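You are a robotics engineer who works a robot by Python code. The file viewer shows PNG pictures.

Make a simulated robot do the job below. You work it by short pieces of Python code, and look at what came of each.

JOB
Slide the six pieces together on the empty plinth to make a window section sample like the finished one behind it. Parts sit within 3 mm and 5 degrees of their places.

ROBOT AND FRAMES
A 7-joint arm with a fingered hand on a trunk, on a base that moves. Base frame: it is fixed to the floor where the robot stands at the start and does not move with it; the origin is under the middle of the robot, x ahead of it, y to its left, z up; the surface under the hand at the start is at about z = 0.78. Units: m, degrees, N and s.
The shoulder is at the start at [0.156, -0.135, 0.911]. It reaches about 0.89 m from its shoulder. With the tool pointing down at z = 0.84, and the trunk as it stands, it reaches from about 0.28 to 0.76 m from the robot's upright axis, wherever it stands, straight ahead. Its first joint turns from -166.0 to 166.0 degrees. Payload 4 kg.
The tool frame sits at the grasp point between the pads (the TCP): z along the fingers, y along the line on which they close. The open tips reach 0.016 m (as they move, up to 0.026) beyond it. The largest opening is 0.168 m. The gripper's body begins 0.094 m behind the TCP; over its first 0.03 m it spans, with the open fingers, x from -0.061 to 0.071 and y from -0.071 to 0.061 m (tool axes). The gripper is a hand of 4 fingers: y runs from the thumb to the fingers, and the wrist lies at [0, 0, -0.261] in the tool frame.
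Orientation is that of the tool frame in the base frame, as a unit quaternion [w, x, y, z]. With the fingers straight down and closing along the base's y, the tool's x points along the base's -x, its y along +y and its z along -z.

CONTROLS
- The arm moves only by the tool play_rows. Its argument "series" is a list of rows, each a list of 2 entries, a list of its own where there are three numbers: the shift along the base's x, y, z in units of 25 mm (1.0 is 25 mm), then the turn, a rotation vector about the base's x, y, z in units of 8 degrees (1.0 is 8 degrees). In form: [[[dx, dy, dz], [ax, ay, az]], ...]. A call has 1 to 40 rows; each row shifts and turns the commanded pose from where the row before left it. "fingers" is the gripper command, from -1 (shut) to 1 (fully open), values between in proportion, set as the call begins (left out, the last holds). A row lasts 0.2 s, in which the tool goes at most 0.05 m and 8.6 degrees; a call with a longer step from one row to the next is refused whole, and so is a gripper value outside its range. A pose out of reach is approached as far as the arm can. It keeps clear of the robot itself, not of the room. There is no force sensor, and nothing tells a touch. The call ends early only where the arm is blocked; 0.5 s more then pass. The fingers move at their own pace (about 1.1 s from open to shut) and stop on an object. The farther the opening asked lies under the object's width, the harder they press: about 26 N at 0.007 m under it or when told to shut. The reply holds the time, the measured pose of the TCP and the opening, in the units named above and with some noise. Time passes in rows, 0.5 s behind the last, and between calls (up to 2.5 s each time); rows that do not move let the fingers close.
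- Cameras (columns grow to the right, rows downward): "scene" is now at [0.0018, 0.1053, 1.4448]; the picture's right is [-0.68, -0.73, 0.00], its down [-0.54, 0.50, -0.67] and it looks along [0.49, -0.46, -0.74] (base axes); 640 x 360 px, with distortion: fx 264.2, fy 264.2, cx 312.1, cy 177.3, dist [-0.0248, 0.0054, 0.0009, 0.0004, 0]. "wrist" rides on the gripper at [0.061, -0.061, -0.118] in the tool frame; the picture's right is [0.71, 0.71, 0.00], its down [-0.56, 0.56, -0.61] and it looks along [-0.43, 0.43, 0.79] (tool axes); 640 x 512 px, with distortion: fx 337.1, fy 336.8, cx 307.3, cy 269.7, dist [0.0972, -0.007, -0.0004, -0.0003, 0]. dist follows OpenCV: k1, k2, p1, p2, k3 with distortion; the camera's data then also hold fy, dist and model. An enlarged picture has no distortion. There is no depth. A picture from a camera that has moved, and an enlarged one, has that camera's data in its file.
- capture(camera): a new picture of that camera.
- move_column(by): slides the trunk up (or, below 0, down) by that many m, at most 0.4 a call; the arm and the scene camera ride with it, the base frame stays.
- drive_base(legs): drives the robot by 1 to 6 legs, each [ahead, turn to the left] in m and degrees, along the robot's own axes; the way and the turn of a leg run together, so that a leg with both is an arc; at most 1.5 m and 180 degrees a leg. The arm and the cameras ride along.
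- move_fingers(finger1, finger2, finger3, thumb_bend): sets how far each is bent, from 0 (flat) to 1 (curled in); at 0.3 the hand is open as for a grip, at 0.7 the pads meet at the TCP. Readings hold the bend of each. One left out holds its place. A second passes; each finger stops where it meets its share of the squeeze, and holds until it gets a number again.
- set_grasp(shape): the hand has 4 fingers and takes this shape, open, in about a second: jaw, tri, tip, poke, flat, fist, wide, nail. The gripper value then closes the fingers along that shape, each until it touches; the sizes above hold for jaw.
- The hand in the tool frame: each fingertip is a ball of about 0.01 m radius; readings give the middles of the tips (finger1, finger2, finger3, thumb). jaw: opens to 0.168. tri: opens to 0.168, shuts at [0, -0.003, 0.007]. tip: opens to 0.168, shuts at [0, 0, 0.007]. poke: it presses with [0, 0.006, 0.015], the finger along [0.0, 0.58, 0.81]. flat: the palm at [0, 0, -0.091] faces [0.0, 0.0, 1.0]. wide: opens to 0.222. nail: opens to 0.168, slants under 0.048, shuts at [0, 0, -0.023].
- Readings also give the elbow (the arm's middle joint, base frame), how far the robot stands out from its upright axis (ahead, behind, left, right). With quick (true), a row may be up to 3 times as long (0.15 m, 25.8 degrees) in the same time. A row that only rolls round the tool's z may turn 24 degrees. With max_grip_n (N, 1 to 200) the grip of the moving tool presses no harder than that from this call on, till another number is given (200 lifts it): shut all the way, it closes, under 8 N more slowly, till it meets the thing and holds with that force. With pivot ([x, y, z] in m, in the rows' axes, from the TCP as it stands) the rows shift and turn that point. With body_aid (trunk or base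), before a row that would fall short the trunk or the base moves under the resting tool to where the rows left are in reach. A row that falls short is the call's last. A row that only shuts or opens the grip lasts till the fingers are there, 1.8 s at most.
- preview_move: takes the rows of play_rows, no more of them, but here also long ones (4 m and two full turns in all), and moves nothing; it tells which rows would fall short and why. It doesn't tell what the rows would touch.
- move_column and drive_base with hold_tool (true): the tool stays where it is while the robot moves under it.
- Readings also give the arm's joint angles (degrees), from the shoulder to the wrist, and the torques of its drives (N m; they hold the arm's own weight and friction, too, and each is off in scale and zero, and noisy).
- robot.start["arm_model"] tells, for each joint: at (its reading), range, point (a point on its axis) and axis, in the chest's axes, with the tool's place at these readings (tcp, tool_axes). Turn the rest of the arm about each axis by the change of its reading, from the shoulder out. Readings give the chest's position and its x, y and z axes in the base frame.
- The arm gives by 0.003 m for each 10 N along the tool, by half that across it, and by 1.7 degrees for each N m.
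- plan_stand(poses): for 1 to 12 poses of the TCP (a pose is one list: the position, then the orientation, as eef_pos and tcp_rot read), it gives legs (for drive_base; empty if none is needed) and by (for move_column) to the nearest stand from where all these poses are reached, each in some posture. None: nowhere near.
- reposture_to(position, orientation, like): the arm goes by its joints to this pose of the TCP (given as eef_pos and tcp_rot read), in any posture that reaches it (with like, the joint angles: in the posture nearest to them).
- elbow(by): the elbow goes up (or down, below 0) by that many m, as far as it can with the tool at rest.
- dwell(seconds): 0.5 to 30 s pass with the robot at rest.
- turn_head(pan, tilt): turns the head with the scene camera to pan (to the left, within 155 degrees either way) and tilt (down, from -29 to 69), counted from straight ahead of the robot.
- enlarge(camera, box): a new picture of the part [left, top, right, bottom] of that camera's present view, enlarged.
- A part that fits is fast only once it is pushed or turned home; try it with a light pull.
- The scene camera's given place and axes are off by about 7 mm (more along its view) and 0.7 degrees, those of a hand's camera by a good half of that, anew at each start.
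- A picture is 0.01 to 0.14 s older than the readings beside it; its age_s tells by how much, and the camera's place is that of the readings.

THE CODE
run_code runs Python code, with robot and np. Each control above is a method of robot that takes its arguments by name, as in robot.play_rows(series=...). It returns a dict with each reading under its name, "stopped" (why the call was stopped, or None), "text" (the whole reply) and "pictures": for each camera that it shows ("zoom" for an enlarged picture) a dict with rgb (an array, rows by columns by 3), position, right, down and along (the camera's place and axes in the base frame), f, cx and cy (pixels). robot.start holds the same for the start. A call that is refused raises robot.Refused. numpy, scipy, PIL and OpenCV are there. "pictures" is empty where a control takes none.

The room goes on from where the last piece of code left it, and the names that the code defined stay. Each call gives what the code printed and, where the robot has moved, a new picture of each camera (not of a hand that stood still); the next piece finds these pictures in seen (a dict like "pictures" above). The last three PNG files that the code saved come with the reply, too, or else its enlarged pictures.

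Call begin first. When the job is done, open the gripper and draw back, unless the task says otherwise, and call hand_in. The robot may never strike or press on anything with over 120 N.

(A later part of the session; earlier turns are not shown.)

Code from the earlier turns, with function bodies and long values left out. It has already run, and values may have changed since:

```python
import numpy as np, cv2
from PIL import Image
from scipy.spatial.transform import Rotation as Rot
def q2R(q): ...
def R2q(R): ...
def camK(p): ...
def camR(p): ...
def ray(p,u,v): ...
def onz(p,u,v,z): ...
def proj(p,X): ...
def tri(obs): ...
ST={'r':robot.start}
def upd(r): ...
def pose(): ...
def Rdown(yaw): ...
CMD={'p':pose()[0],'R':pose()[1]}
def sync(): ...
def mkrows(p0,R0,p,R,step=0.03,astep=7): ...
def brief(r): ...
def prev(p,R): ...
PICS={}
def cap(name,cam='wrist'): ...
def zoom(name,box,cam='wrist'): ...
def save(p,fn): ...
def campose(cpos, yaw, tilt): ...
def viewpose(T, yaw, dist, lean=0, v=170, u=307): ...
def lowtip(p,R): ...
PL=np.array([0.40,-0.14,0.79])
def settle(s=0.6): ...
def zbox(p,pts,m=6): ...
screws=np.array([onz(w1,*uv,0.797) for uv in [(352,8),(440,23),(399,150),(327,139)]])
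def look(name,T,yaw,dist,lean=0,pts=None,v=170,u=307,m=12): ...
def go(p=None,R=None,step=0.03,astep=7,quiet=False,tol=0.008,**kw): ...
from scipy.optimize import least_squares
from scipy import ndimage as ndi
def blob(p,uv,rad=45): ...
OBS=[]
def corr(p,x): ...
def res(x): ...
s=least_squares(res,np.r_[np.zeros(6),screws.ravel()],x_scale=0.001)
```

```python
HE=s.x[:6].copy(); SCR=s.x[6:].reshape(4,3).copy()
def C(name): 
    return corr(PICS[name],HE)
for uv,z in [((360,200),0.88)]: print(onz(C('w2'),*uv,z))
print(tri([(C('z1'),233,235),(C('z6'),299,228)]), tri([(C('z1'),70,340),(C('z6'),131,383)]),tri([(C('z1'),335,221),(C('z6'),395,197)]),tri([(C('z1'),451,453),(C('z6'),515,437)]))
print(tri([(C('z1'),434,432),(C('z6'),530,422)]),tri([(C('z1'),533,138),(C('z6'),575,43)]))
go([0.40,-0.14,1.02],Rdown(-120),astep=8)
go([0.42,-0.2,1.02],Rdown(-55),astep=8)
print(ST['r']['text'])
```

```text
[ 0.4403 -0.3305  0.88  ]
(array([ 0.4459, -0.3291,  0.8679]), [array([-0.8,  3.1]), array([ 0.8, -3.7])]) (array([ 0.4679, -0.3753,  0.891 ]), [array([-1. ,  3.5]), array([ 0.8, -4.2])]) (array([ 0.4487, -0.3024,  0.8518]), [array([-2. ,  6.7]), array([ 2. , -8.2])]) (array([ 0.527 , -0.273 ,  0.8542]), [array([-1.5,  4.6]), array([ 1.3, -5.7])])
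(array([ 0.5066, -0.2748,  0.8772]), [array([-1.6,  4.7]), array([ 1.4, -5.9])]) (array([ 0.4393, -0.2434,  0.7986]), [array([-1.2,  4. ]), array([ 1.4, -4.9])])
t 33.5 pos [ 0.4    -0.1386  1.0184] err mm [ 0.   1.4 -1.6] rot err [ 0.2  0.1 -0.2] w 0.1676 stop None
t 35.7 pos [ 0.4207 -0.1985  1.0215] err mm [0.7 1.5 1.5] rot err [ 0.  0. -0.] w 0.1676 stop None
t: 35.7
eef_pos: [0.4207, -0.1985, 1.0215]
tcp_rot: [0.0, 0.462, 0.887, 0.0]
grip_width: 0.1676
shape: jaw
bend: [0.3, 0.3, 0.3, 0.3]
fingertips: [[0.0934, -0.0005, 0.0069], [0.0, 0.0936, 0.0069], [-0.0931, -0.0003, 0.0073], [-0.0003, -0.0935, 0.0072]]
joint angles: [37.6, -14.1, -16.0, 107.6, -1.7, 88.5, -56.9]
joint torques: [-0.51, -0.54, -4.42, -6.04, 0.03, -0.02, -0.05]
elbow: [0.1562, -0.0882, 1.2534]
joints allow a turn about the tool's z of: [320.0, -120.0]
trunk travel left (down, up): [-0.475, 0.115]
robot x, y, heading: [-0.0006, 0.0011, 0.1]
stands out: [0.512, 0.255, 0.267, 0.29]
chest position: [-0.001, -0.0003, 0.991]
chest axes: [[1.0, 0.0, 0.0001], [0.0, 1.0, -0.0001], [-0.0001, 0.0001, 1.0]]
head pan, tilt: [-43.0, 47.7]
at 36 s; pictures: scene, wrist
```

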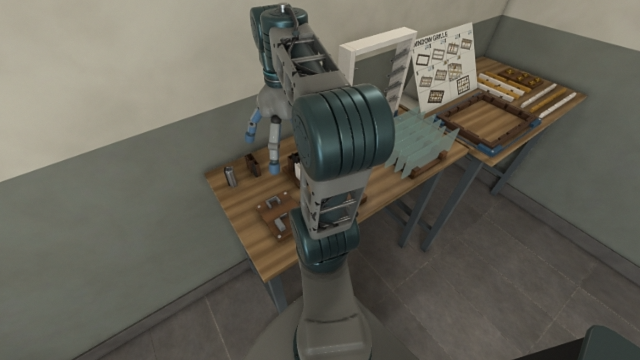

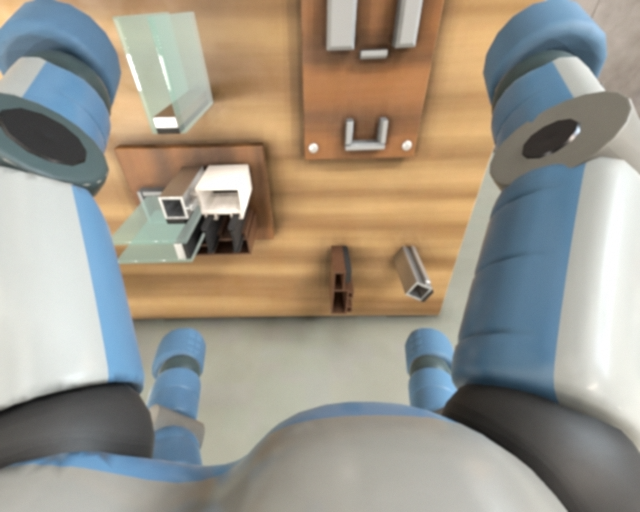

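```python
SM=np.array([0.485,-0.30,0.855])
def box3(c,dx,dy,z0,z1):
    return np.array([[c[0]+a*dx,c[1]+b*dy,z] for a in(-1,1) for b in (-1,1) for z in (z0,z1)])
w=look('m0',SM,-10,0.22,8,None,v=100)
zoom('m0a',zbox(w,box3([0.485,-0.315],0.05,0.06,0.85,0.86),5))
zoom('m0b',zbox(w,box3([0.467,-0.295],0.025,0.035,0.85,0.86),0))
zoom('m0c',zbox(w,box3([0.505,-0.295],0.025,0.035,0.85,0.86),0))
```

```text
t 37.2 pos [ 0.5263 -0.2952  0.9559] err mm [-14.6  15.7  10.4] rot err [-0.  -1.7  0.1] w 0.1676 stop None
t: 37.2
eef_pos: [0.5263, -0.2952, 0.9559]
tcp_rot: [-0.053, 0.46, 0.886, -0.014]
grip_width: 0.1676
shape: jaw
bend: [0.3, 0.3, 0.3, 0.3]
fingertips: [[0.0934, -0.0005, 0.0069], [0.0, 0.0936, 0.0069], [-0.0931, -0.0003, 0.0073], [-0.0003, -0.0935, 0.0072]]
joint angles: [35.8, -12.2, 23.1, 75.0, 34.4, 87.8, -93.1]
joint torques: [-0.08, -0.13, -13.11, -5.54, 0.18, 0.12, 0.02]
elbow: [0.3176, -0.151, 1.2167]
out of reach, approached as far as the arm can: row 5 (row 5: the arm can't take that pose from this posture; short by 0.024 m and 2.0 degrees)
joints allow a turn about the tool's z of: [280.0, -80.0]
trunk travel left (down, up): [-0.475, 0.115]
robot x, y, heading: [-0.0006, 0.0011, 0.1]
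stands out: [0.616, 0.255, 0.267, 0.385]
chest position: [0.0002, -0.0005, 0.99]
chest axes: [[1.0, 0.0, -0.0003], [0.0, 1.0, 0.0001], [0.0003, -0.0001, 1.0]]
head pan, tilt: [-43.0, 47.7]
Traceback (most recent call last):
  File "code14", line 5, in <module>
    w=look('m0',SM,-10,0.22,8,None,v=100)
  File "code10", line 5, in look
    r=go(p,R,step=0.04,astep=8,quiet=True); r=settle(); brief(r)
  File "code11", line 14, in go
    brief(r); print(r['text']); sync(); raise RuntimeError('move fell short')
                                        ^^^^^^^^^^^^^^^^^^^^^^^^^^^^^^^^^^^^^
RuntimeError: move fell short
at 37 s; pictures: scene, wrist
```

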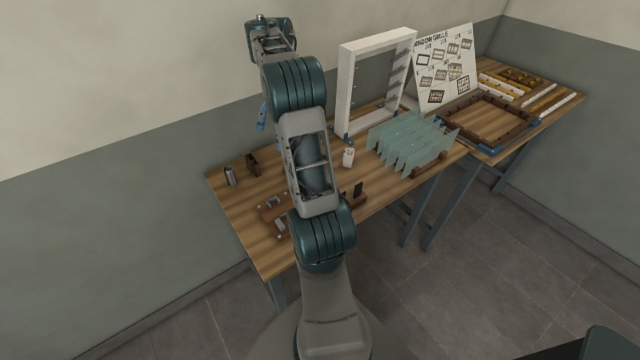

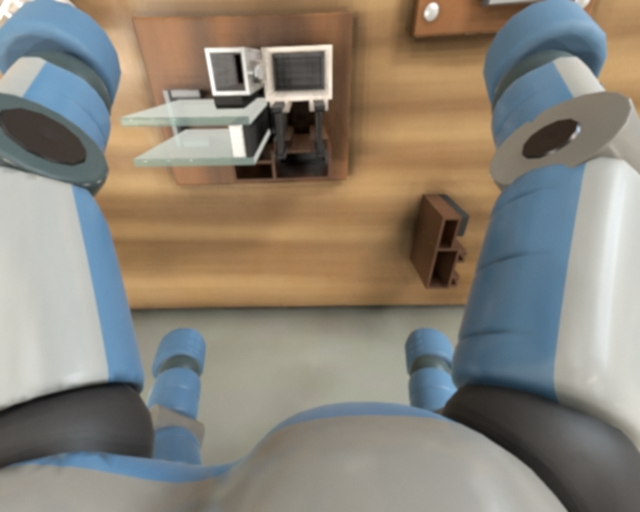

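```python
settle(); w=cap('m0')
zoom('m0a',[110,0,360,200]); zoom('m0b',[195,30,345,150]); zoom('m0c',[225,95,345,191])
```

```text
at 38 s; pictures: scene, wrist, 087_zoom.png, 088_zoom.png, 089_zoom.png
```

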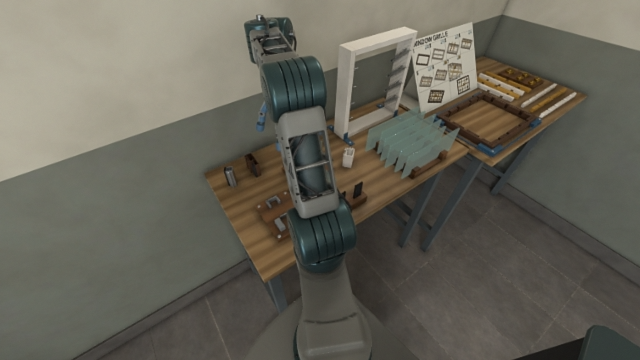

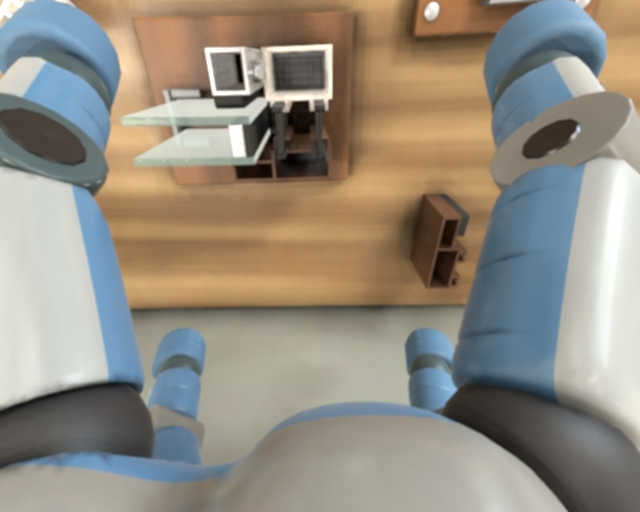

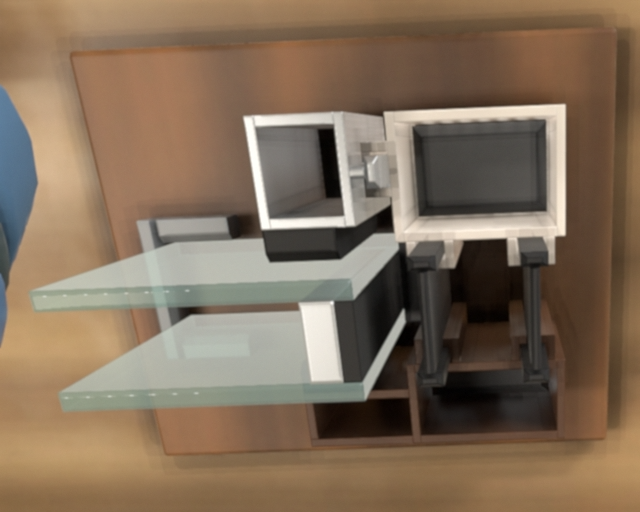

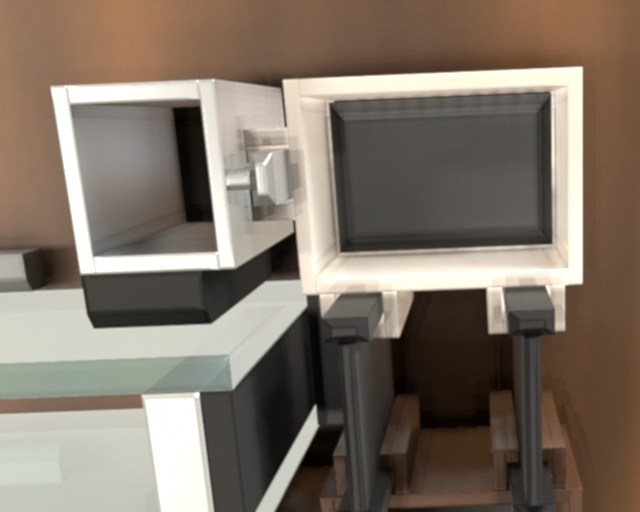

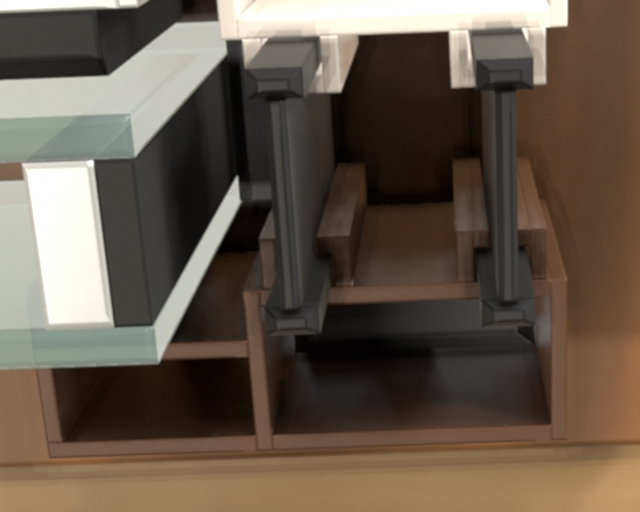

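```python
def reach(p,R,**kw):
    rows=mkrows(CMD['p'],CMD['R'],p,R,0.04,8)
    t=robot.preview_move(series=rows[:40],**kw)['text']
    return t.startswith('every row'),t
def look(name,T,yaw,dist,lean=0,pts=None,v=170,u=307,m=12,zmin=0.915):
    p,R=viewpose(T,yaw,dist,lean,v,u)
    assert lowtip(p,R)>zmin,lowtip(p,R)
    ok,t=reach(p,R)
    if not ok: print(name,t); return None
    r=go(p,R,step=0.04,astep=8,quiet=True); r=settle(); brief(r)
    w=cap(name)
    if pts is not None: zoom(name+'z',zbox(w,pts,m))
    return w
sp=box3([0.485,-0.315],0.045,0.06,0.82,0.88)
w=look('m1',SM,-100,0.24,0,sp,v=110,m=0)
if w: zoom('m1b',zbox(w,box3([0.485,-0.295],0.04,0.025,0.85,0.87),0))
w=look('m2',SM,-170,0.24,0,sp,v=130,m=0)
print(ST['r']['joint angles'])
```

```text
t 41.3 pos [ 0.4769 -0.3334  0.9695] err mm [-1.2  0.1 -1.5] rot err [ 0.2  0.1 -0.4] w 0.1676 stop None
t 44.2 pos [ 0.4639 -0.3013  0.9663] err mm [ 1.4  1.7 -1.8] rot err [ 0.1 -0.3 -0.2] w 0.1676 stop None
[4.2, 46.7, 11.1, 88.7, -1.2, 80.1, 75.6]
at 44 s; pictures: scene, wrist, 095_zoom.png, 096_zoom.png, 101_zoom.png
```

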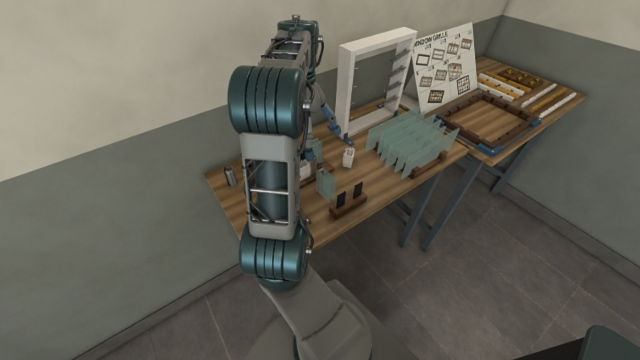

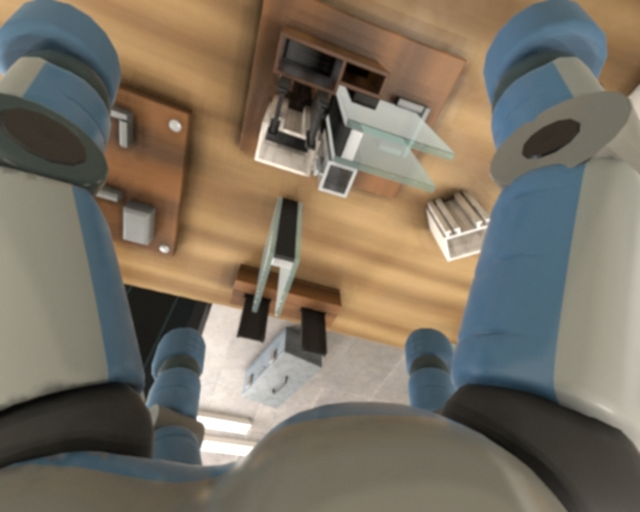

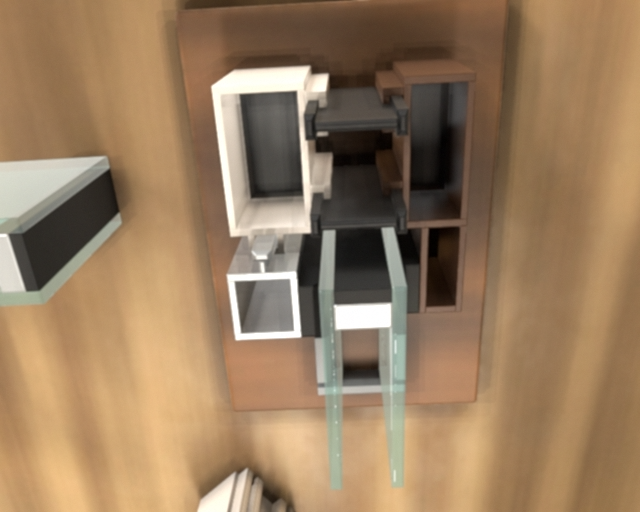

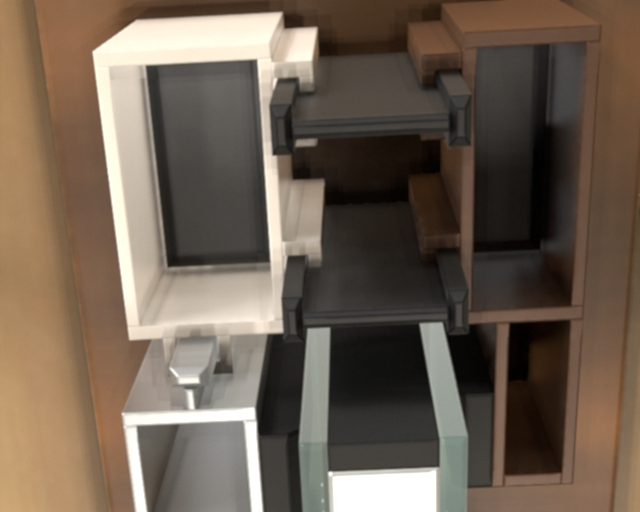

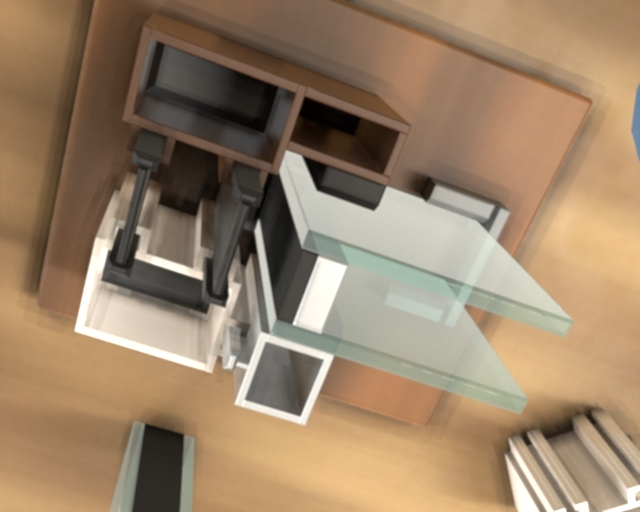

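```python
def T(*o): 
    X,e=tri([(C(n),u,v) for n,u,v in o]); return X,[x.tolist() for x in e]
print('white nr',T(('m0b',583,66),('m1b',93,52),('m2z',75,331)))
print('white nl',T(('m0b',283,79),('m1b',129,338),('m2z',213,372)))
print('brown fr',T(('m0c',566,438),('m1b',600,27),('m2z',144,25)))
print('brown fl',T(('m0c',50,457),('m1b',573,484),('m2z',410,127)))
print('bead nl',T(('m0b',51,87),('m1z',234,339),('m2z',305,424)))
print('bead nr',T(('m0b',215,79),('m1b',122,413),('m2z',235,404)))
print('strip1 far head',T(('m0c',508,318),('m1b',460,120),('m2z',146,160)))
print('strip1 near head',T(('m0c',504,76),('m1b',283,128),('m2z',117,280)))
print('glass far free',T(('m0a',63,404),('m1z',398,487),('m2z',569,326)))
print('glass near free',T(('m0a',32,301),('m1z',336,489),('m2z',524,405)))
print('plinth',T(('m0a',607,438),('m1z',506,-3)),T(('m0a',165,454),('m1z',476,401),('m2z',591,100)),T(('m0a',71,54),('m1z',233,410),('m2z',427,425)))
class Fr:
    def __init__(s,o,yaw): s.o=np.array(o,float); s.yaw=yaw; s.R=Rot.from_euler('z',yaw,degrees=True).as_matrix()
    def w(s,x): return s.o+np.array(x,float)/1000@s.R.T
    def l(s,X): return (np.array(X,float)-s.o)@s.R*1000
from PIL import ImageDraw
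def ortho(p,F,z,xr,yr,sc=10,grid=5,gain=1,gamma=1,polys=()):
    xs=np.arange(xr[0],xr[1],1/sc); ys=np.arange(yr[1],yr[0],-1/sc)
    X,Y=np.meshgrid(xs,ys); P=F.w(np.c_[X.ravel(),Y.ravel(),np.full(X.size,z)])
    Xc=(P-p['position'])@camR(p); K,d=camK(p)
    x=Xc[:,0]/Xc[:,2];y=Xc[:,1]/Xc[:,2];r2=x*x+y*y;k=1+d[0]*r2+d[1]*r2*r2
    xd=x*k+2*d[2]*x*y+d[3]*(r2+2*x*x); yd=y*k+d[2]*(r2+2*y*y)+2*d[3]*x*y
    im=cv2.remap(p['rgb'],(K[0,0]*xd+K[0,2]).reshape(X.shape).astype('f'),(K[1,1]*yd+K[1,2]).reshape(X.shape).astype('f'),cv2.INTER_CUBIC)
    im=np.clip(255*(im/255.*gain)**gamma,0,255).astype(np.uint8)
    I=Image.fromarray(im); D=ImageDraw.Draw(I,'RGBA')
    if grid:
      for g in np.arange(np.ceil(xr[0]/grid)*grid,xr[1],grid):
        u=(g-xr[0])*sc; D.line([u,0,u,I.size[1]],fill=(0,255,255,50)); D.text((u+2,0),'%g'%g,fill=(255,255,0,255))
      for g in np.arange(np.ceil(yr[0]/grid)*grid,yr[1],grid):
        v=(yr[1]-g)*sc; D.line([0,v,I.size[0],v],fill=(0,255,255,50)); D.text((0,v-10),'%g'%g,fill=(255,255,0,255))
    for pl in polys:
        q=[((a-xr[0])*sc,(yr[1]-b)*sc) for a,b in pl]; D.line(q+q[:1],fill=(255,0,0,200))
    return np.array(I)
```

```text
white nr (array([ 0.4533, -0.264 ,  0.8414]), [[2.4, 1.8], [-1.7, -3.2], [2.5, 0.8]])
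white nl (array([ 0.4474, -0.3051,  0.841 ]), [[2.6, 0.7], [-0.8, -1.3], [1.8, 0.6]])
brown fr (array([ 0.5289, -0.2749,  0.8425]), [[2.9, 1.4], [-0.7, -3.5], [3.4, 1.5]])
brown fl (array([ 0.5191, -0.3428,  0.8437]), [[3.4, 3.8], [-3.1, -4.1], [4.1, 1.5]])
bead nl (array([ 0.4432, -0.3326,  0.8585]), [[4.4, -1.9], [0.9, -1.1], [2.8, 1.7]])
bead nr (array([ 0.4464, -0.3116,  0.8589]), [[5.0, 0.6], [-0.7, -2.5], [3.3, 1.3]])
strip1 far head (array([ 0.5056, -0.2796,  0.8675]), [[8.4, -2.9], [2.5, -1.3], [4.6, 1.9]])
strip1 near head (array([ 0.4802, -0.2759,  0.8727]), [[13.4, 1.4], [-5.1, 5.1], [4.0, -1.4]])
glass far free (array([ 0.4891, -0.3842,  0.8824]), [[1.4, 0.8], [0.1, -3.1], [4.4, 3.4]])
glass near free (array([ 0.468 , -0.3815,  0.882 ]), [[1.6, 0.5], [0.2, -2.5], [3.5, 2.8]])
plinth (array([ 0.5464, -0.261 ,  0.7973]), [[-1.6, 2.3], [-2.1, -2.0]]) (array([ 0.5284, -0.4071,  0.7888]), [[-1.3, 3.7], [-2.4, -2.6], [1.5, 0.6]]) (array([ 0.4188, -0.3909,  0.79  ]), [[-4.3, 1.7], [-0.4, -0.9], [-2.2, -0.3]])
at 44 s; pictures: none, as the robot has not moved
```

```python
print(tri([(C('m0'),433,287),(C('w1'),326,277)]), tri([(C('w1'),391,266),(corr(PICS['s1'],np.zeros(6)),229,168)]))
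BR=np.array([0.60,-0.18,0.825]); BD=np.array([0.63,-0.10,0.84])
print(onz(C('w1'),329,262,0.83),onz(C('w1'),391,266,0.845))
go([0.50,-0.2,1.0],Rdown(-215),astep=8)
```

```text
(array([ 0.6675, -0.1898,  0.8057]), [array([0.3, 0.9]), array([-0.1, -0.6])]) (array([ 0.6116, -0.1002,  0.8474]), [array([-0.5, -1.7]), array([-0.6, -0.6])])
[ 0.6193 -0.1878  0.83  ] [ 0.6165 -0.0982  0.845 ]
t 45.5 pos [ 0.5012 -0.1977  0.9977] err mm [ 1.2  2.3 -2.3] rot err [ 0.  -0.3 -0.2] w 0.1676 stop None
at 46 s; pictures: scene, wrist
```

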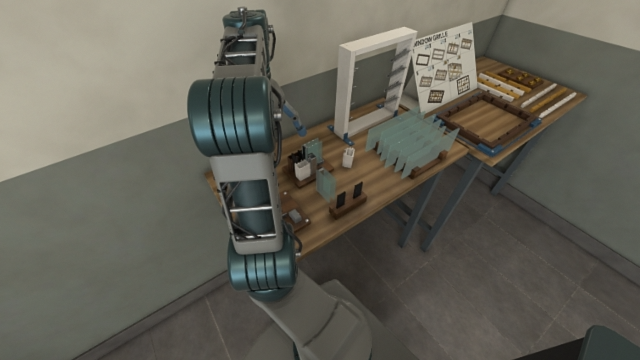

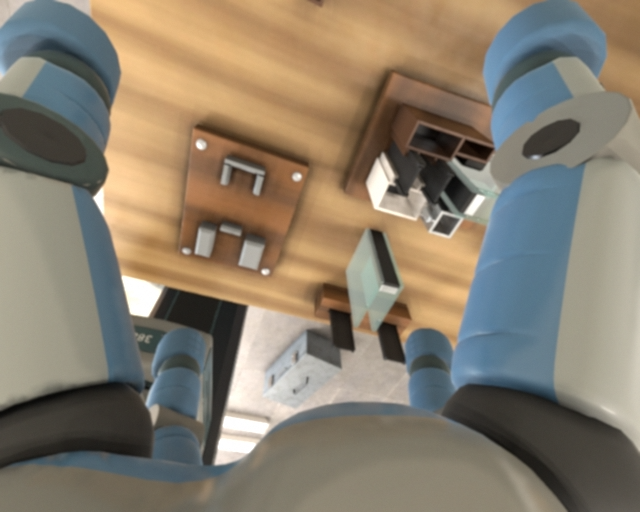

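```python
settle(); w=cap('g0'); zoom('g0p',zbox(w,SCR,12)); zoom('g0s',[345,70,505,250]); zoom('g0g',[300,220,430,370])
BR=np.array([0.615,-0.187,0.825]); BD=np.array([0.614,-0.099,0.84])
bp=box3(BR,0.04,0.025,0.78,0.83); dp=box3(BD,0.02,0.02,0.78,0.85)
mid=(BR+BD)/2
w=look('b0',mid,-100,0.25,0,None,v=130)
if w: zoom('b0r',zbox(w,bp,0)); zoom('b0d',zbox(w,dp,0))
```

```text
t 48.9 pos [ 0.6087 -0.1609  0.9541] err mm [-1.4  1.7 -1.2] rot err [ 0.4  0.2 -0.1] w 0.1676 stop None
at 49 s; pictures: scene, wrist, 109_zoom.png, 114_zoom.png, 115_zoom.png
```

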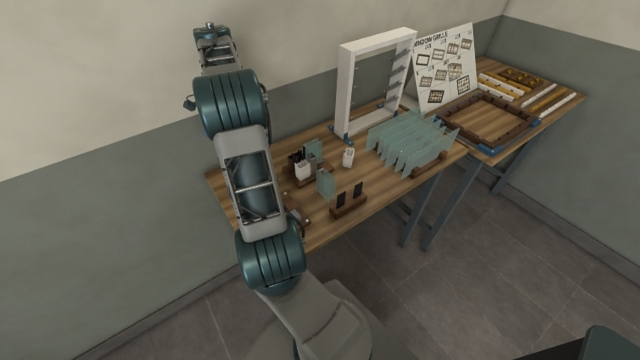

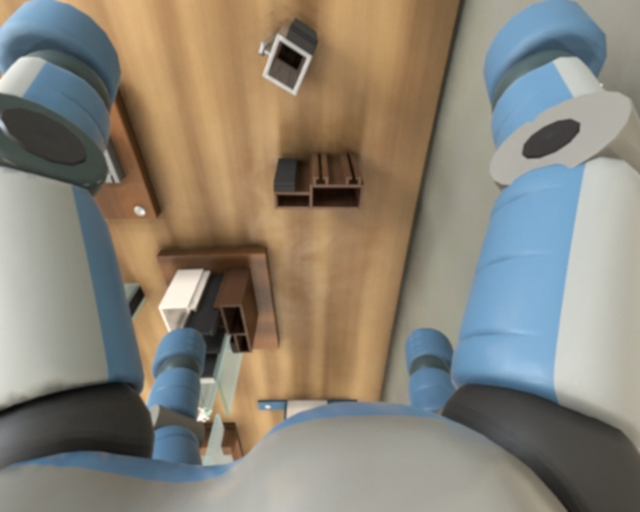

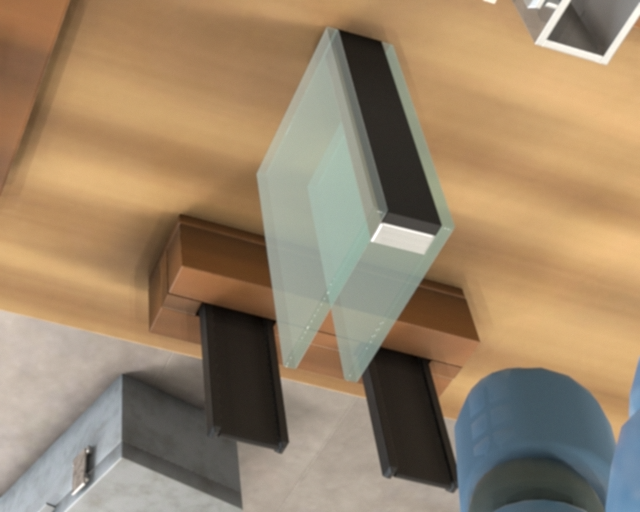

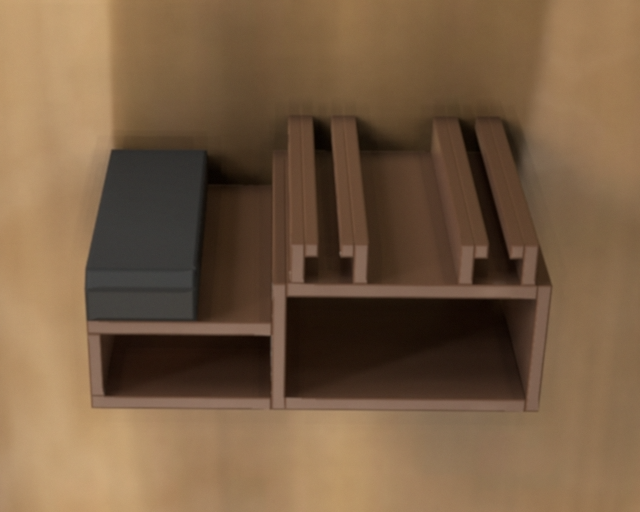

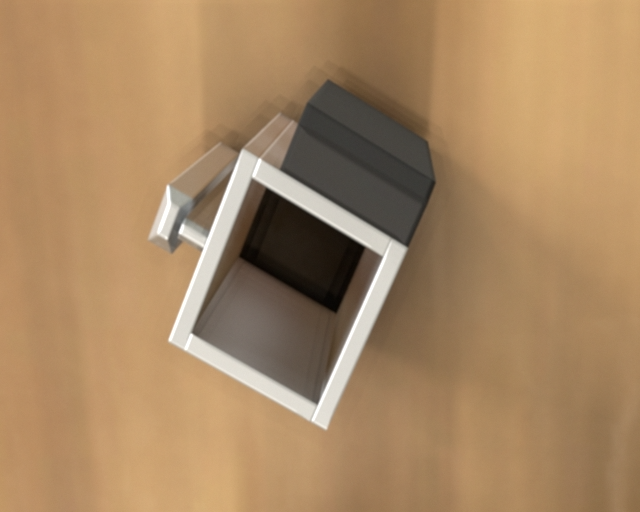

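```python
w=look('b1',mid,-35,0.25,0,None,v=210)
if w: zoom('b1r',zbox(w,bp,0)); zoom('b1d',zbox(w,dp,0))
w=look('b2',mid,40,0.25,0,None,v=160)
if w: zoom('b2r',zbox(w,bp,0)); zoom('b2d',zbox(w,dp,0))
print(ST['r']['joint angles'])
save(np.hstack([PICS['b1r']['rgb'],PICS['b1d']['rgb']]),'a.png'); save(np.hstack([PICS['b2r']['rgb'],PICS['b2d']['rgb']]),'b.png')
```

```text
t 51.8 pos [ 0.5892 -0.125   0.9339] err mm [ 0.1  1.2 -1.3] rot err [ 0.2  0.1 -0.2] w 0.1676 stop None
t 54.8 pos [ 0.6153 -0.1412  0.9497] err mm [-0.8  1.6  0.4] rot err [-0.2  0.4 -0. ] w 0.1677 stop None
[15.1, -1.5, 19.2, 81.4, 1.6, 79.6, -100.0]
at 55 s; pictures: scene, wrist, a.png, b.png
```

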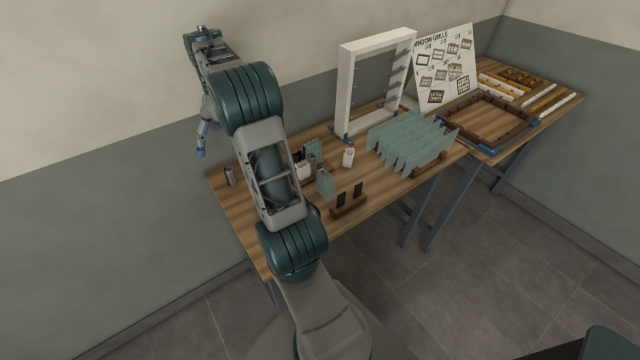

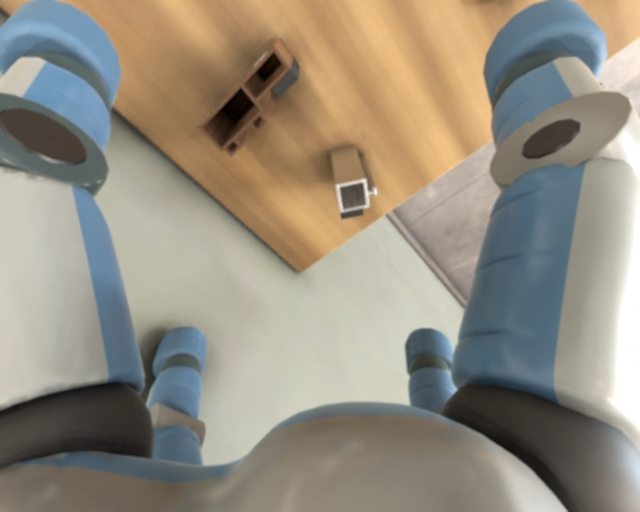

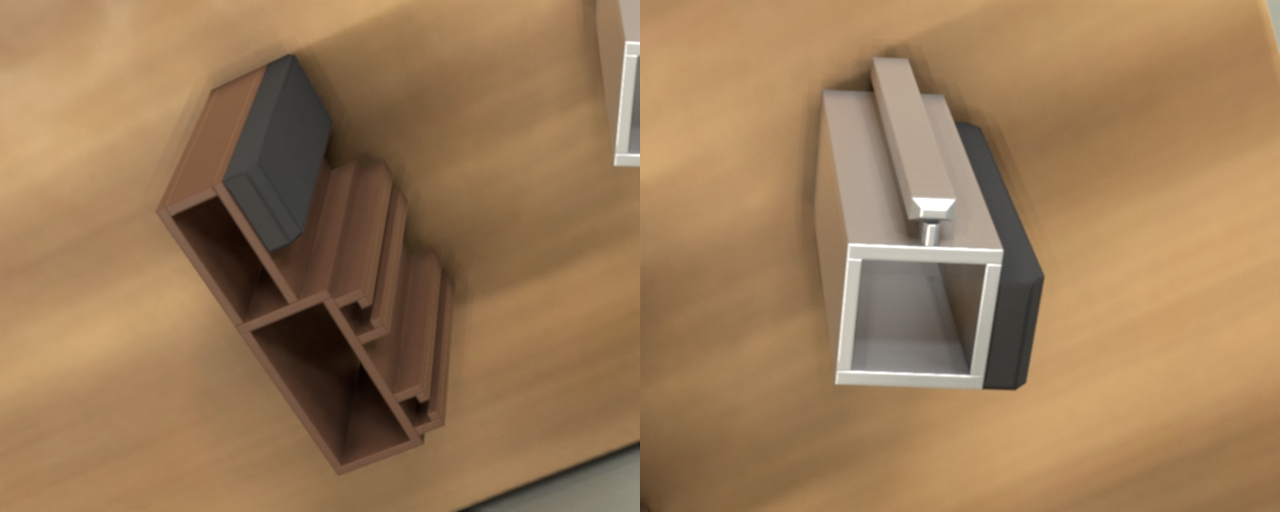

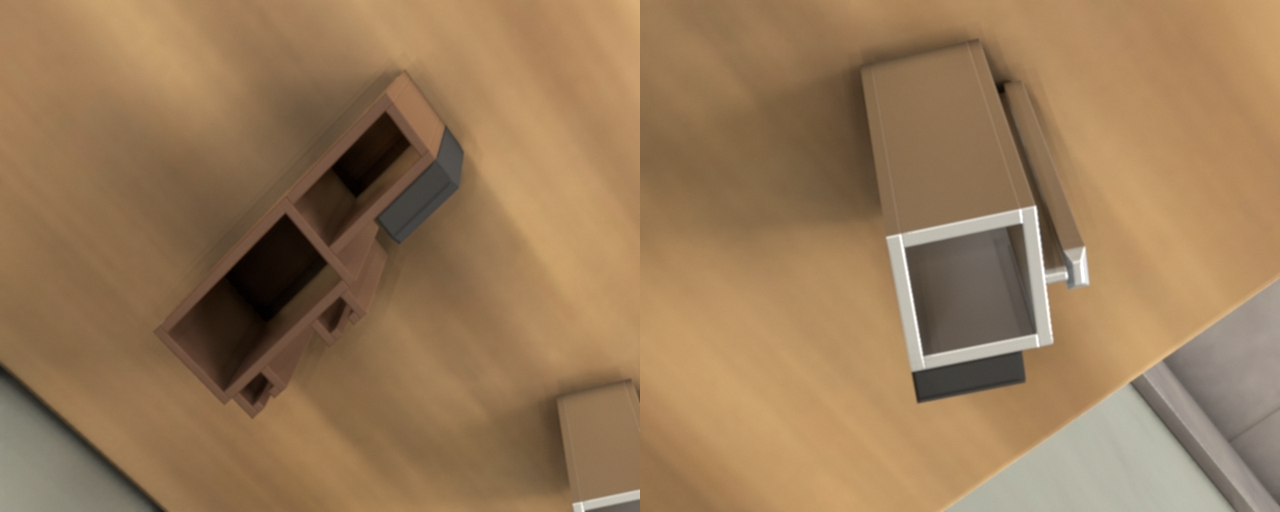

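```python
print(ST['r']['fingertips'],ST['r']['bend'],ST['r']['joint torques'])
p,R=pose(); print(p+np.array(ST['r']['fingertips'])@R.T)
print('table edge',onz(C('b2'),115,111,0.78),onz(C('b2'),298,272,0.78),onz(C('b0'),465,0,0.78),onz(C('b0'),385,395,0.78))
r=go([0.50,-0.14,0.99]); print(r['fingertips'],r['bend'],r['joint torques'])
```

```text
[[0.0934, -0.0005, 0.0069], [0.0, 0.0936, 0.0069], [-0.0925, 0.0002, 0.0071], [-0.0003, -0.0935, 0.0072]] [0.3, 0.3, 0.31, 0.3] [-0.22, 0.07, -12.74, -6.51, -0.08, -0.36, -0.02]
[[ 0.5222 -0.1335  0.9433]
 [ 0.6235 -0.048   0.9424]
 [ 0.7074 -0.1492  0.9421]
 [ 0.6073 -0.2344  0.9429]]
table edge [ 0.6948 -0.2607  0.78  ] [ 0.7291 -0.0553  0.78  ] [ 0.7251 -0.0999  0.78  ] [ 0.6565 -0.5588  0.78  ]
t 56.4 pos [ 0.4993 -0.1404  0.9898] err mm [-0.7 -0.4 -0.2] rot err [-0.2  0.  -0.2] w 0.1677 stop None
[[0.0934, -0.0005, 0.0069], [0.0, 0.0936, 0.0069], [-0.0944, -0.0002, 0.0068], [-0.0003, -0.0935, 0.0072]] [0.3, 0.3, 0.3, 0.3] [-0.1, -0.43, -6.61, -6.44, 0.09, 0.14, -0.06]
at 56 s; pictures: scene, wrist
```

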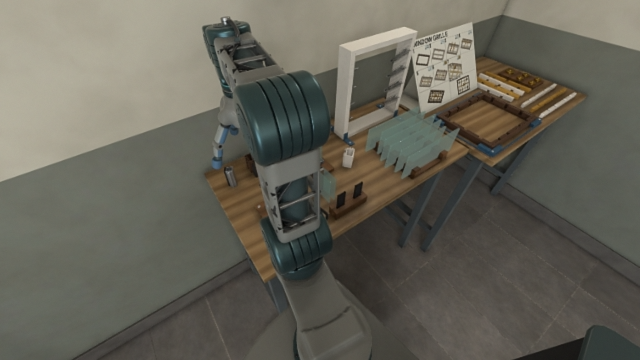

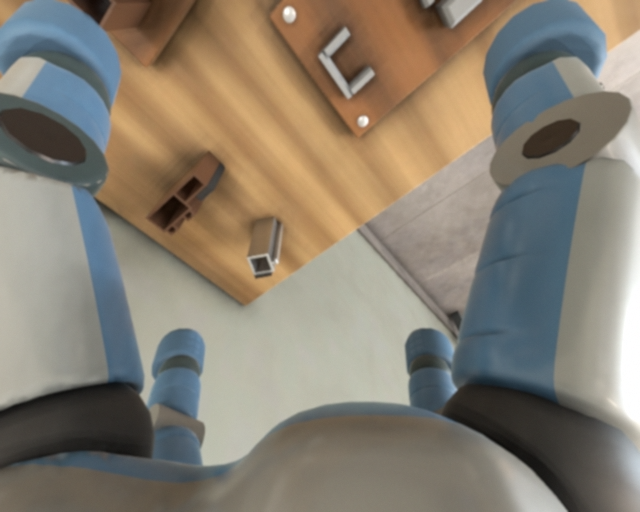

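```python
PF=Fr([SCR[:,0].mean(),SCR[:,1].mean(),0.797],-9.42)
def wallcheck(p,R,tips=None):
    tips=np.array(ST['r']['fingertips']) if tips is None else tips
    pts=np.vstack([tips,[[0.085,-0.085,-0.13]]])
    return PF.l(p+pts@R.T)[:,0].max()+12
_go=go
def go(p=None,R=None,**kw):
    p=CMD['p'] if p is None else np.array(p,float); R=CMD['R'] if R is None else R
    assert wallcheck(p,R)<310,('wall',wallcheck(p,R))
    return _go(p,R,**kw)
print('louvre',tri([(C('w2'),188,167),(corr(PICS['s1'],np.zeros(6)),378,127)]))
go([0.42,-0.3,1.02],Rdown(-100),astep=8)
WH=np.array([0.41,-0.445,0.82]); wp=box3(WH,0.035,0.035,0.78,0.83)
w=look('h0',WH,-70,0.28,0,wp,v=130,m=0,zmin=0.95)
```

```text
louvre (array([ 0.3387, -0.4656,  0.9704]), [array([-7.6, -8.7]), array([-2.4, -0.8])])
t 59.1 pos [ 0.4184 -0.2996  1.019 ] err mm [-1.6  0.4 -1. ] rot err [ 0.3  0.2 -0.2] w 0.1677 stop None
t 61.2 pos [ 0.4132 -0.4541  0.9706] err mm [-0.1  2.5 -1.1] rot err [ 0.1  0.1 -0. ] w 0.1677 stop None
at 61 s; pictures: scene, wrist, 137_zoom.png
```

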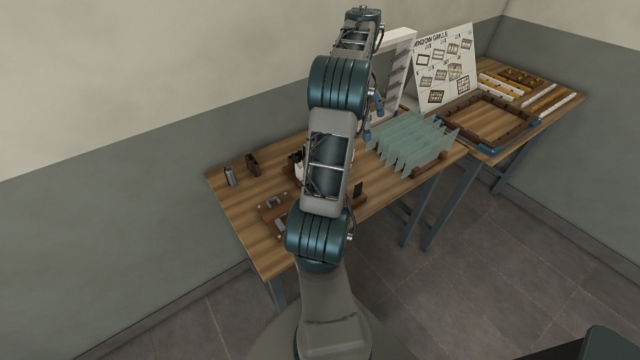

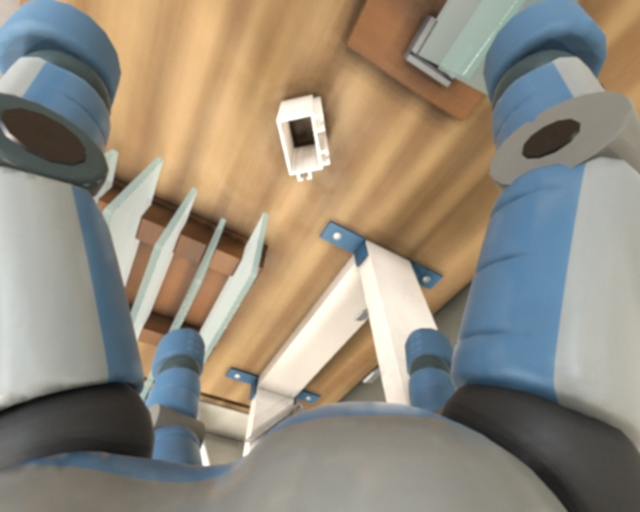

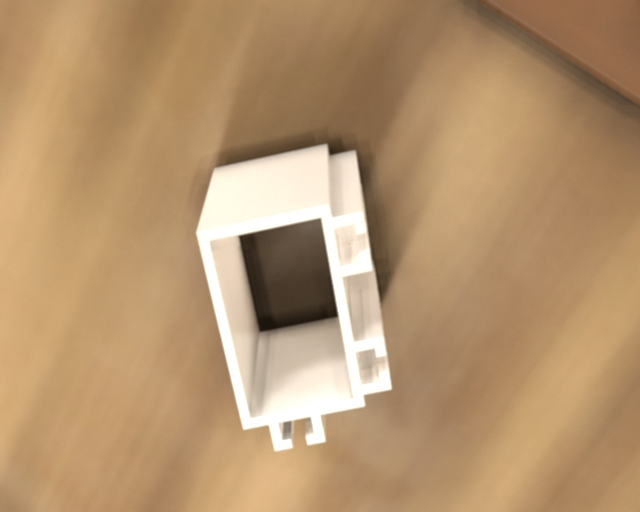

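```python
print('blade',T(('w2',188,167),('h0',268,213)),T(('w2',165,108),('h0',195,188)),T(('w2',165,72),('h0',162,158)))
print('frame foot',T(('w2',208,220),('h0',337,236)),T(('w2',226,280),('h0',426,279)))
print('white',T(('z5',314,175),('h0z',197,233)),T(('z5',179,301),('h0z',243,429)))
go([0.40,-0.38,1.0],Rdown(-115))
w=look('h1',WH,-110,0.27,0,wp,v=270,m=0,zmin=0.92) if False else None
p,R=np.array([0.385,-0.36,0.96]),Rdown(-115); go(p,R); settle(); w=cap('h1'); zoom('h1z',zbox(w,wp,0))
GL=np.array([0.36,-0.277,0.83]); gp=box3(GL,0.045,0.025,0.78,0.875)
w=look('l0',GL,-100,0.27,0,gp,v=150,m=0,zmin=0.93)
```

```text
blade (array([ 0.4021, -0.5358,  0.7917]), [[-0.8, 1.0], [-0.4, -1.6]]) (array([ 0.3332, -0.531 ,  0.7978]), [[-0.6, 0.6], [-0.2, -1.1]]) (array([ 0.302 , -0.5179,  0.7897]), [[-0.2, 0.2], [-0.1, -0.3]])
frame foot (array([ 0.4755, -0.5356,  0.797 ]), [[-0.3, 0.6], [-0.3, -0.8]]) (array([ 0.5593, -0.5298,  0.8359]), [[0.2, 3.0], [-3.7, -2.9]])
white (array([ 0.3858, -0.4388,  0.8425]), [[-1.1, 0.6], [0.1, -1.5]]) (array([ 0.4057, -0.4724,  0.8423]), [[-1.6, 1.4], [-0.2, -2.2]])
t 62.3 pos [ 0.3959 -0.3784  0.9988] err mm [-4.1  1.6 -1.2] rot err [ 0.1 -0.1 -0. ] w 0.1677 stop None
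t 63.2 pos [ 0.3813 -0.3584  0.9578] err mm [-3.7  1.6 -2.2] rot err [ 0.1 -0.1  0.1] w 0.1677 stop None
t 65.6 pos [ 0.3578 -0.2747  0.9667] err mm [-1.1  3.5 -1.3] rot err [ 0.1 -0.1 -0.2] w 0.1677 stop None
at 66 s; pictures: scene, wrist, 143_zoom.png, 148_zoom.png
```

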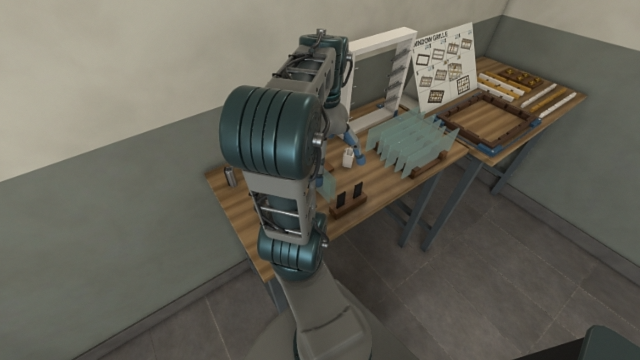

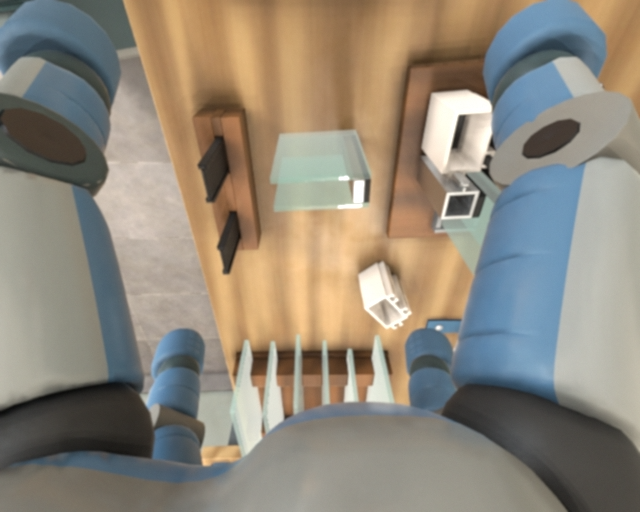

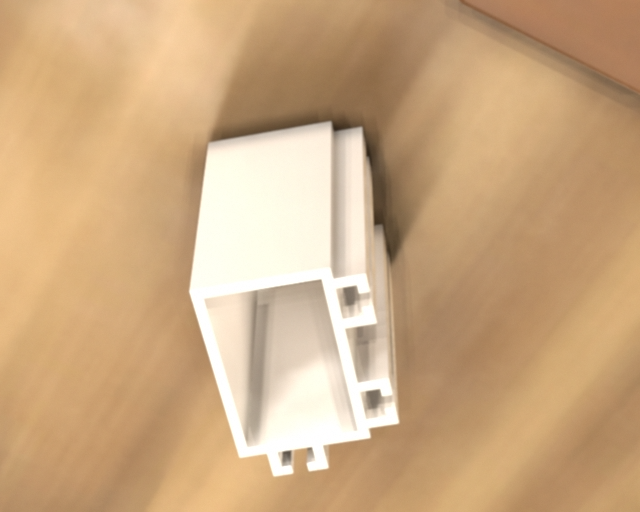

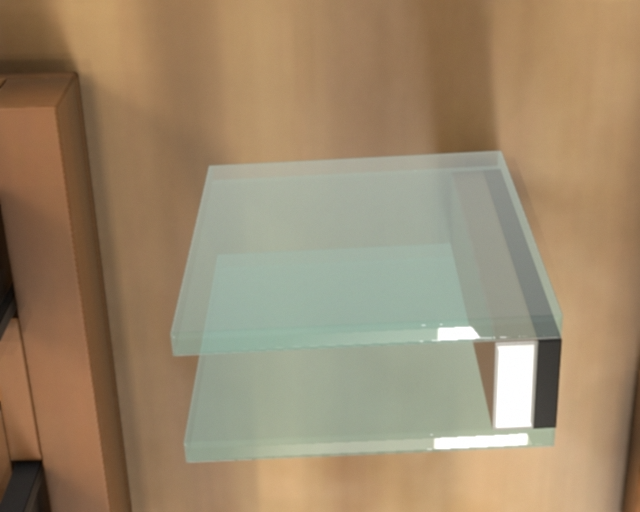

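```python
SP=np.array([0.275,-0.297,0.84]); stp=box3(SP,0.025,0.07,0.78,0.86)
zoom('l0s',[165,100,285,280])
w=look('t0',SP,-170,0.26,0,stp,v=120,m=0,zmin=0.93)
print(ST['r']['joint angles'])
if w: zoom('t0g',zbox(w,gp,0))
```

```text
t 68.5 pos [ 0.2516 -0.2979  0.9733] err mm [ 0.1  2.3 -0.8] rot err [ 0.2 -0.2 -0.3] w 0.1677 stop None
[21.2, 60.9, -18.0, 118.7, -1.6, 79.5, 44.7]
at 69 s; pictures: scene, wrist, 150_zoom.png, 155_zoom.png, 156_zoom.png
```

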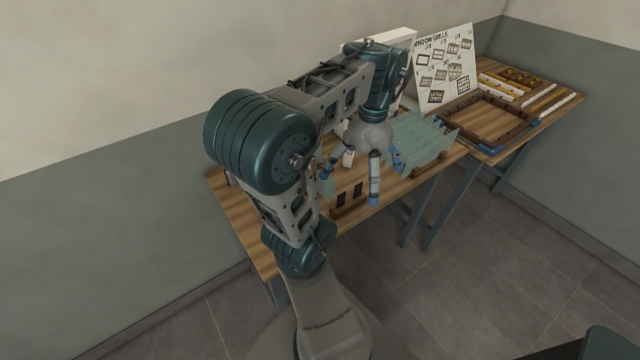

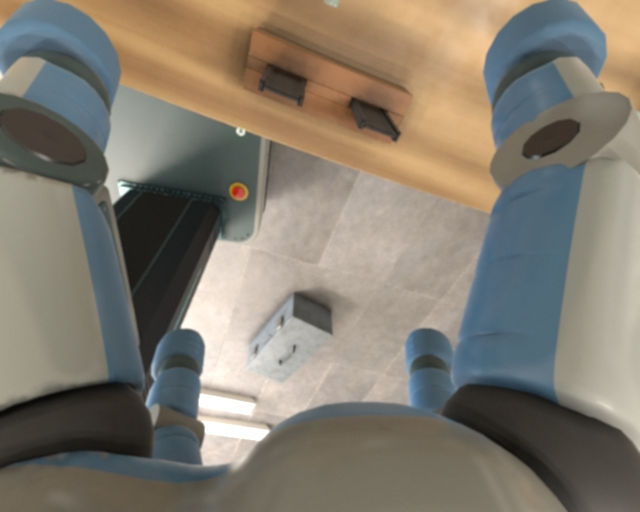

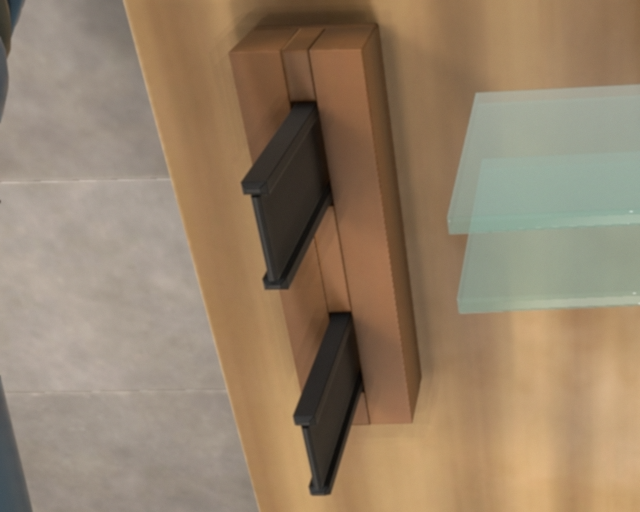

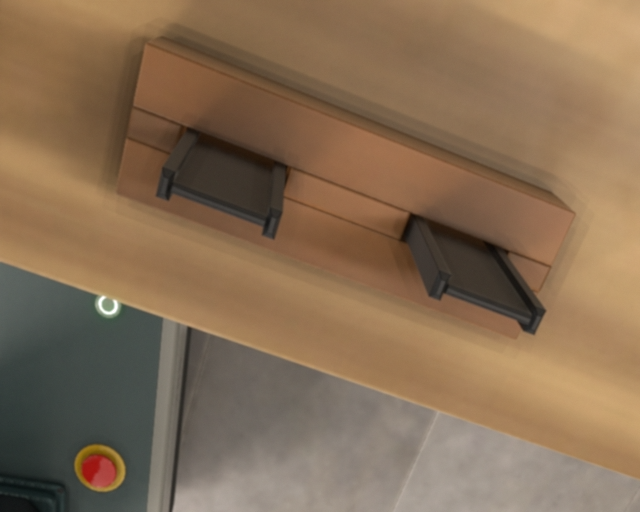

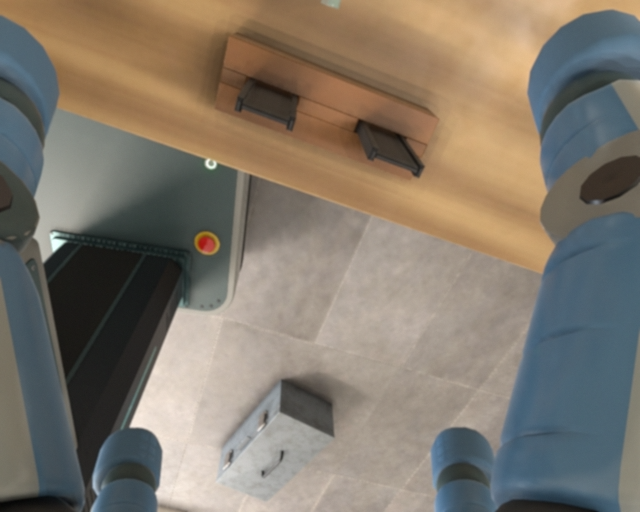

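```python
zoom('t0a',[230,40,337,126]); zoom('t0b',[320,75,427,161])
go([0.40,-0.16,0.97],Rdown(-145),astep=8)
Z=[[[0,0,0],[0,0,0]]]
def grip(v,n=4,**kw):
    r=upd(robot.play_rows(series=Z*n,fingers=v,**kw)); return r
for v in [0.6,0.2,-0.1,-0.3,-0.5,-0.7,-0.85,-1]:
    r=grip(v); print(v,r['grip_width'],r['bend'],r['fingertips'])
    if v==-0.7: cap('f1'); cap('f1s','scene')
save(PICS['f1'],'a.png'); save(np.hstack([PICS['t0a']['rgb'],PICS['t0b']['rgb']]),'b.png')
```

```text
t 71.0 pos [ 0.4007 -0.1569  0.9689] err mm [ 0.7  3.1 -1.1] rot err [ 0.1  0.  -0.1] w 0.1677 stop None
0.6 0.1351 [0.38, 0.38, 0.38, 0.38] [[0.0772, -0.0003, 0.0066], [-0.0001, 0.0773, 0.0072], [-0.0759, -0.0005, 0.0063], [-0.0001, -0.0767, 0.0063]]
0.2 0.1 [0.46, 0.46, 0.46, 0.46] [[0.0592, 0.0, 0.0072], [-0.0001, 0.0588, 0.0072], [-0.0588, 0.0006, 0.0079], [0.0, -0.0602, 0.0074]]
-0.1 0.0748 [0.52, 0.52, 0.52, 0.52] [[0.0467, -0.0001, 0.0074], [0.0004, 0.0475, 0.0068], [-0.0468, -0.0004, 0.0069], [0.0006, -0.0469, 0.0069]]
-0.3 0.0581 [0.56, 0.56, 0.56, 0.56] [[0.0391, -0.0003, 0.0074], [0.0002, 0.0377, 0.0061], [-0.038, 0.0001, 0.0068], [-0.0007, -0.0395, 0.0071]]
-0.5 0.0422 [0.6, 0.6, 0.6, 0.6] [[0.0297, 0.0005, 0.0065], [-0.0001, 0.0296, 0.0058], [-0.0307, -0.0004, 0.0072], [-0.0002, -0.0306, 0.0068]]
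-0.7 0.0248 [0.64, 0.64, 0.64, 0.64] [[0.0224, -0.0001, 0.0072], [-0.0006, 0.0225, 0.0068], [-0.0217, 0.0005, 0.0074], [0.0003, -0.0218, 0.0071]]
-0.85 0.0126 [0.67, 0.67, 0.67, 0.67] [[0.0155, 0.0004, 0.0071], [-0.0004, 0.0162, 0.0061], [-0.0152, 0.0, 0.0063], [-0.0006, -0.0156, 0.0072]]
-1 0.0 [0.69, 0.7, 0.7, 0.7] [[0.0097, -0.0002, 0.0087], [-0.0001, 0.0094, 0.0078], [-0.0104, -0.0007, 0.0061], [0.0, -0.0077, 0.0083]]
at 84 s; pictures: scene, wrist, a.png, b.png
```

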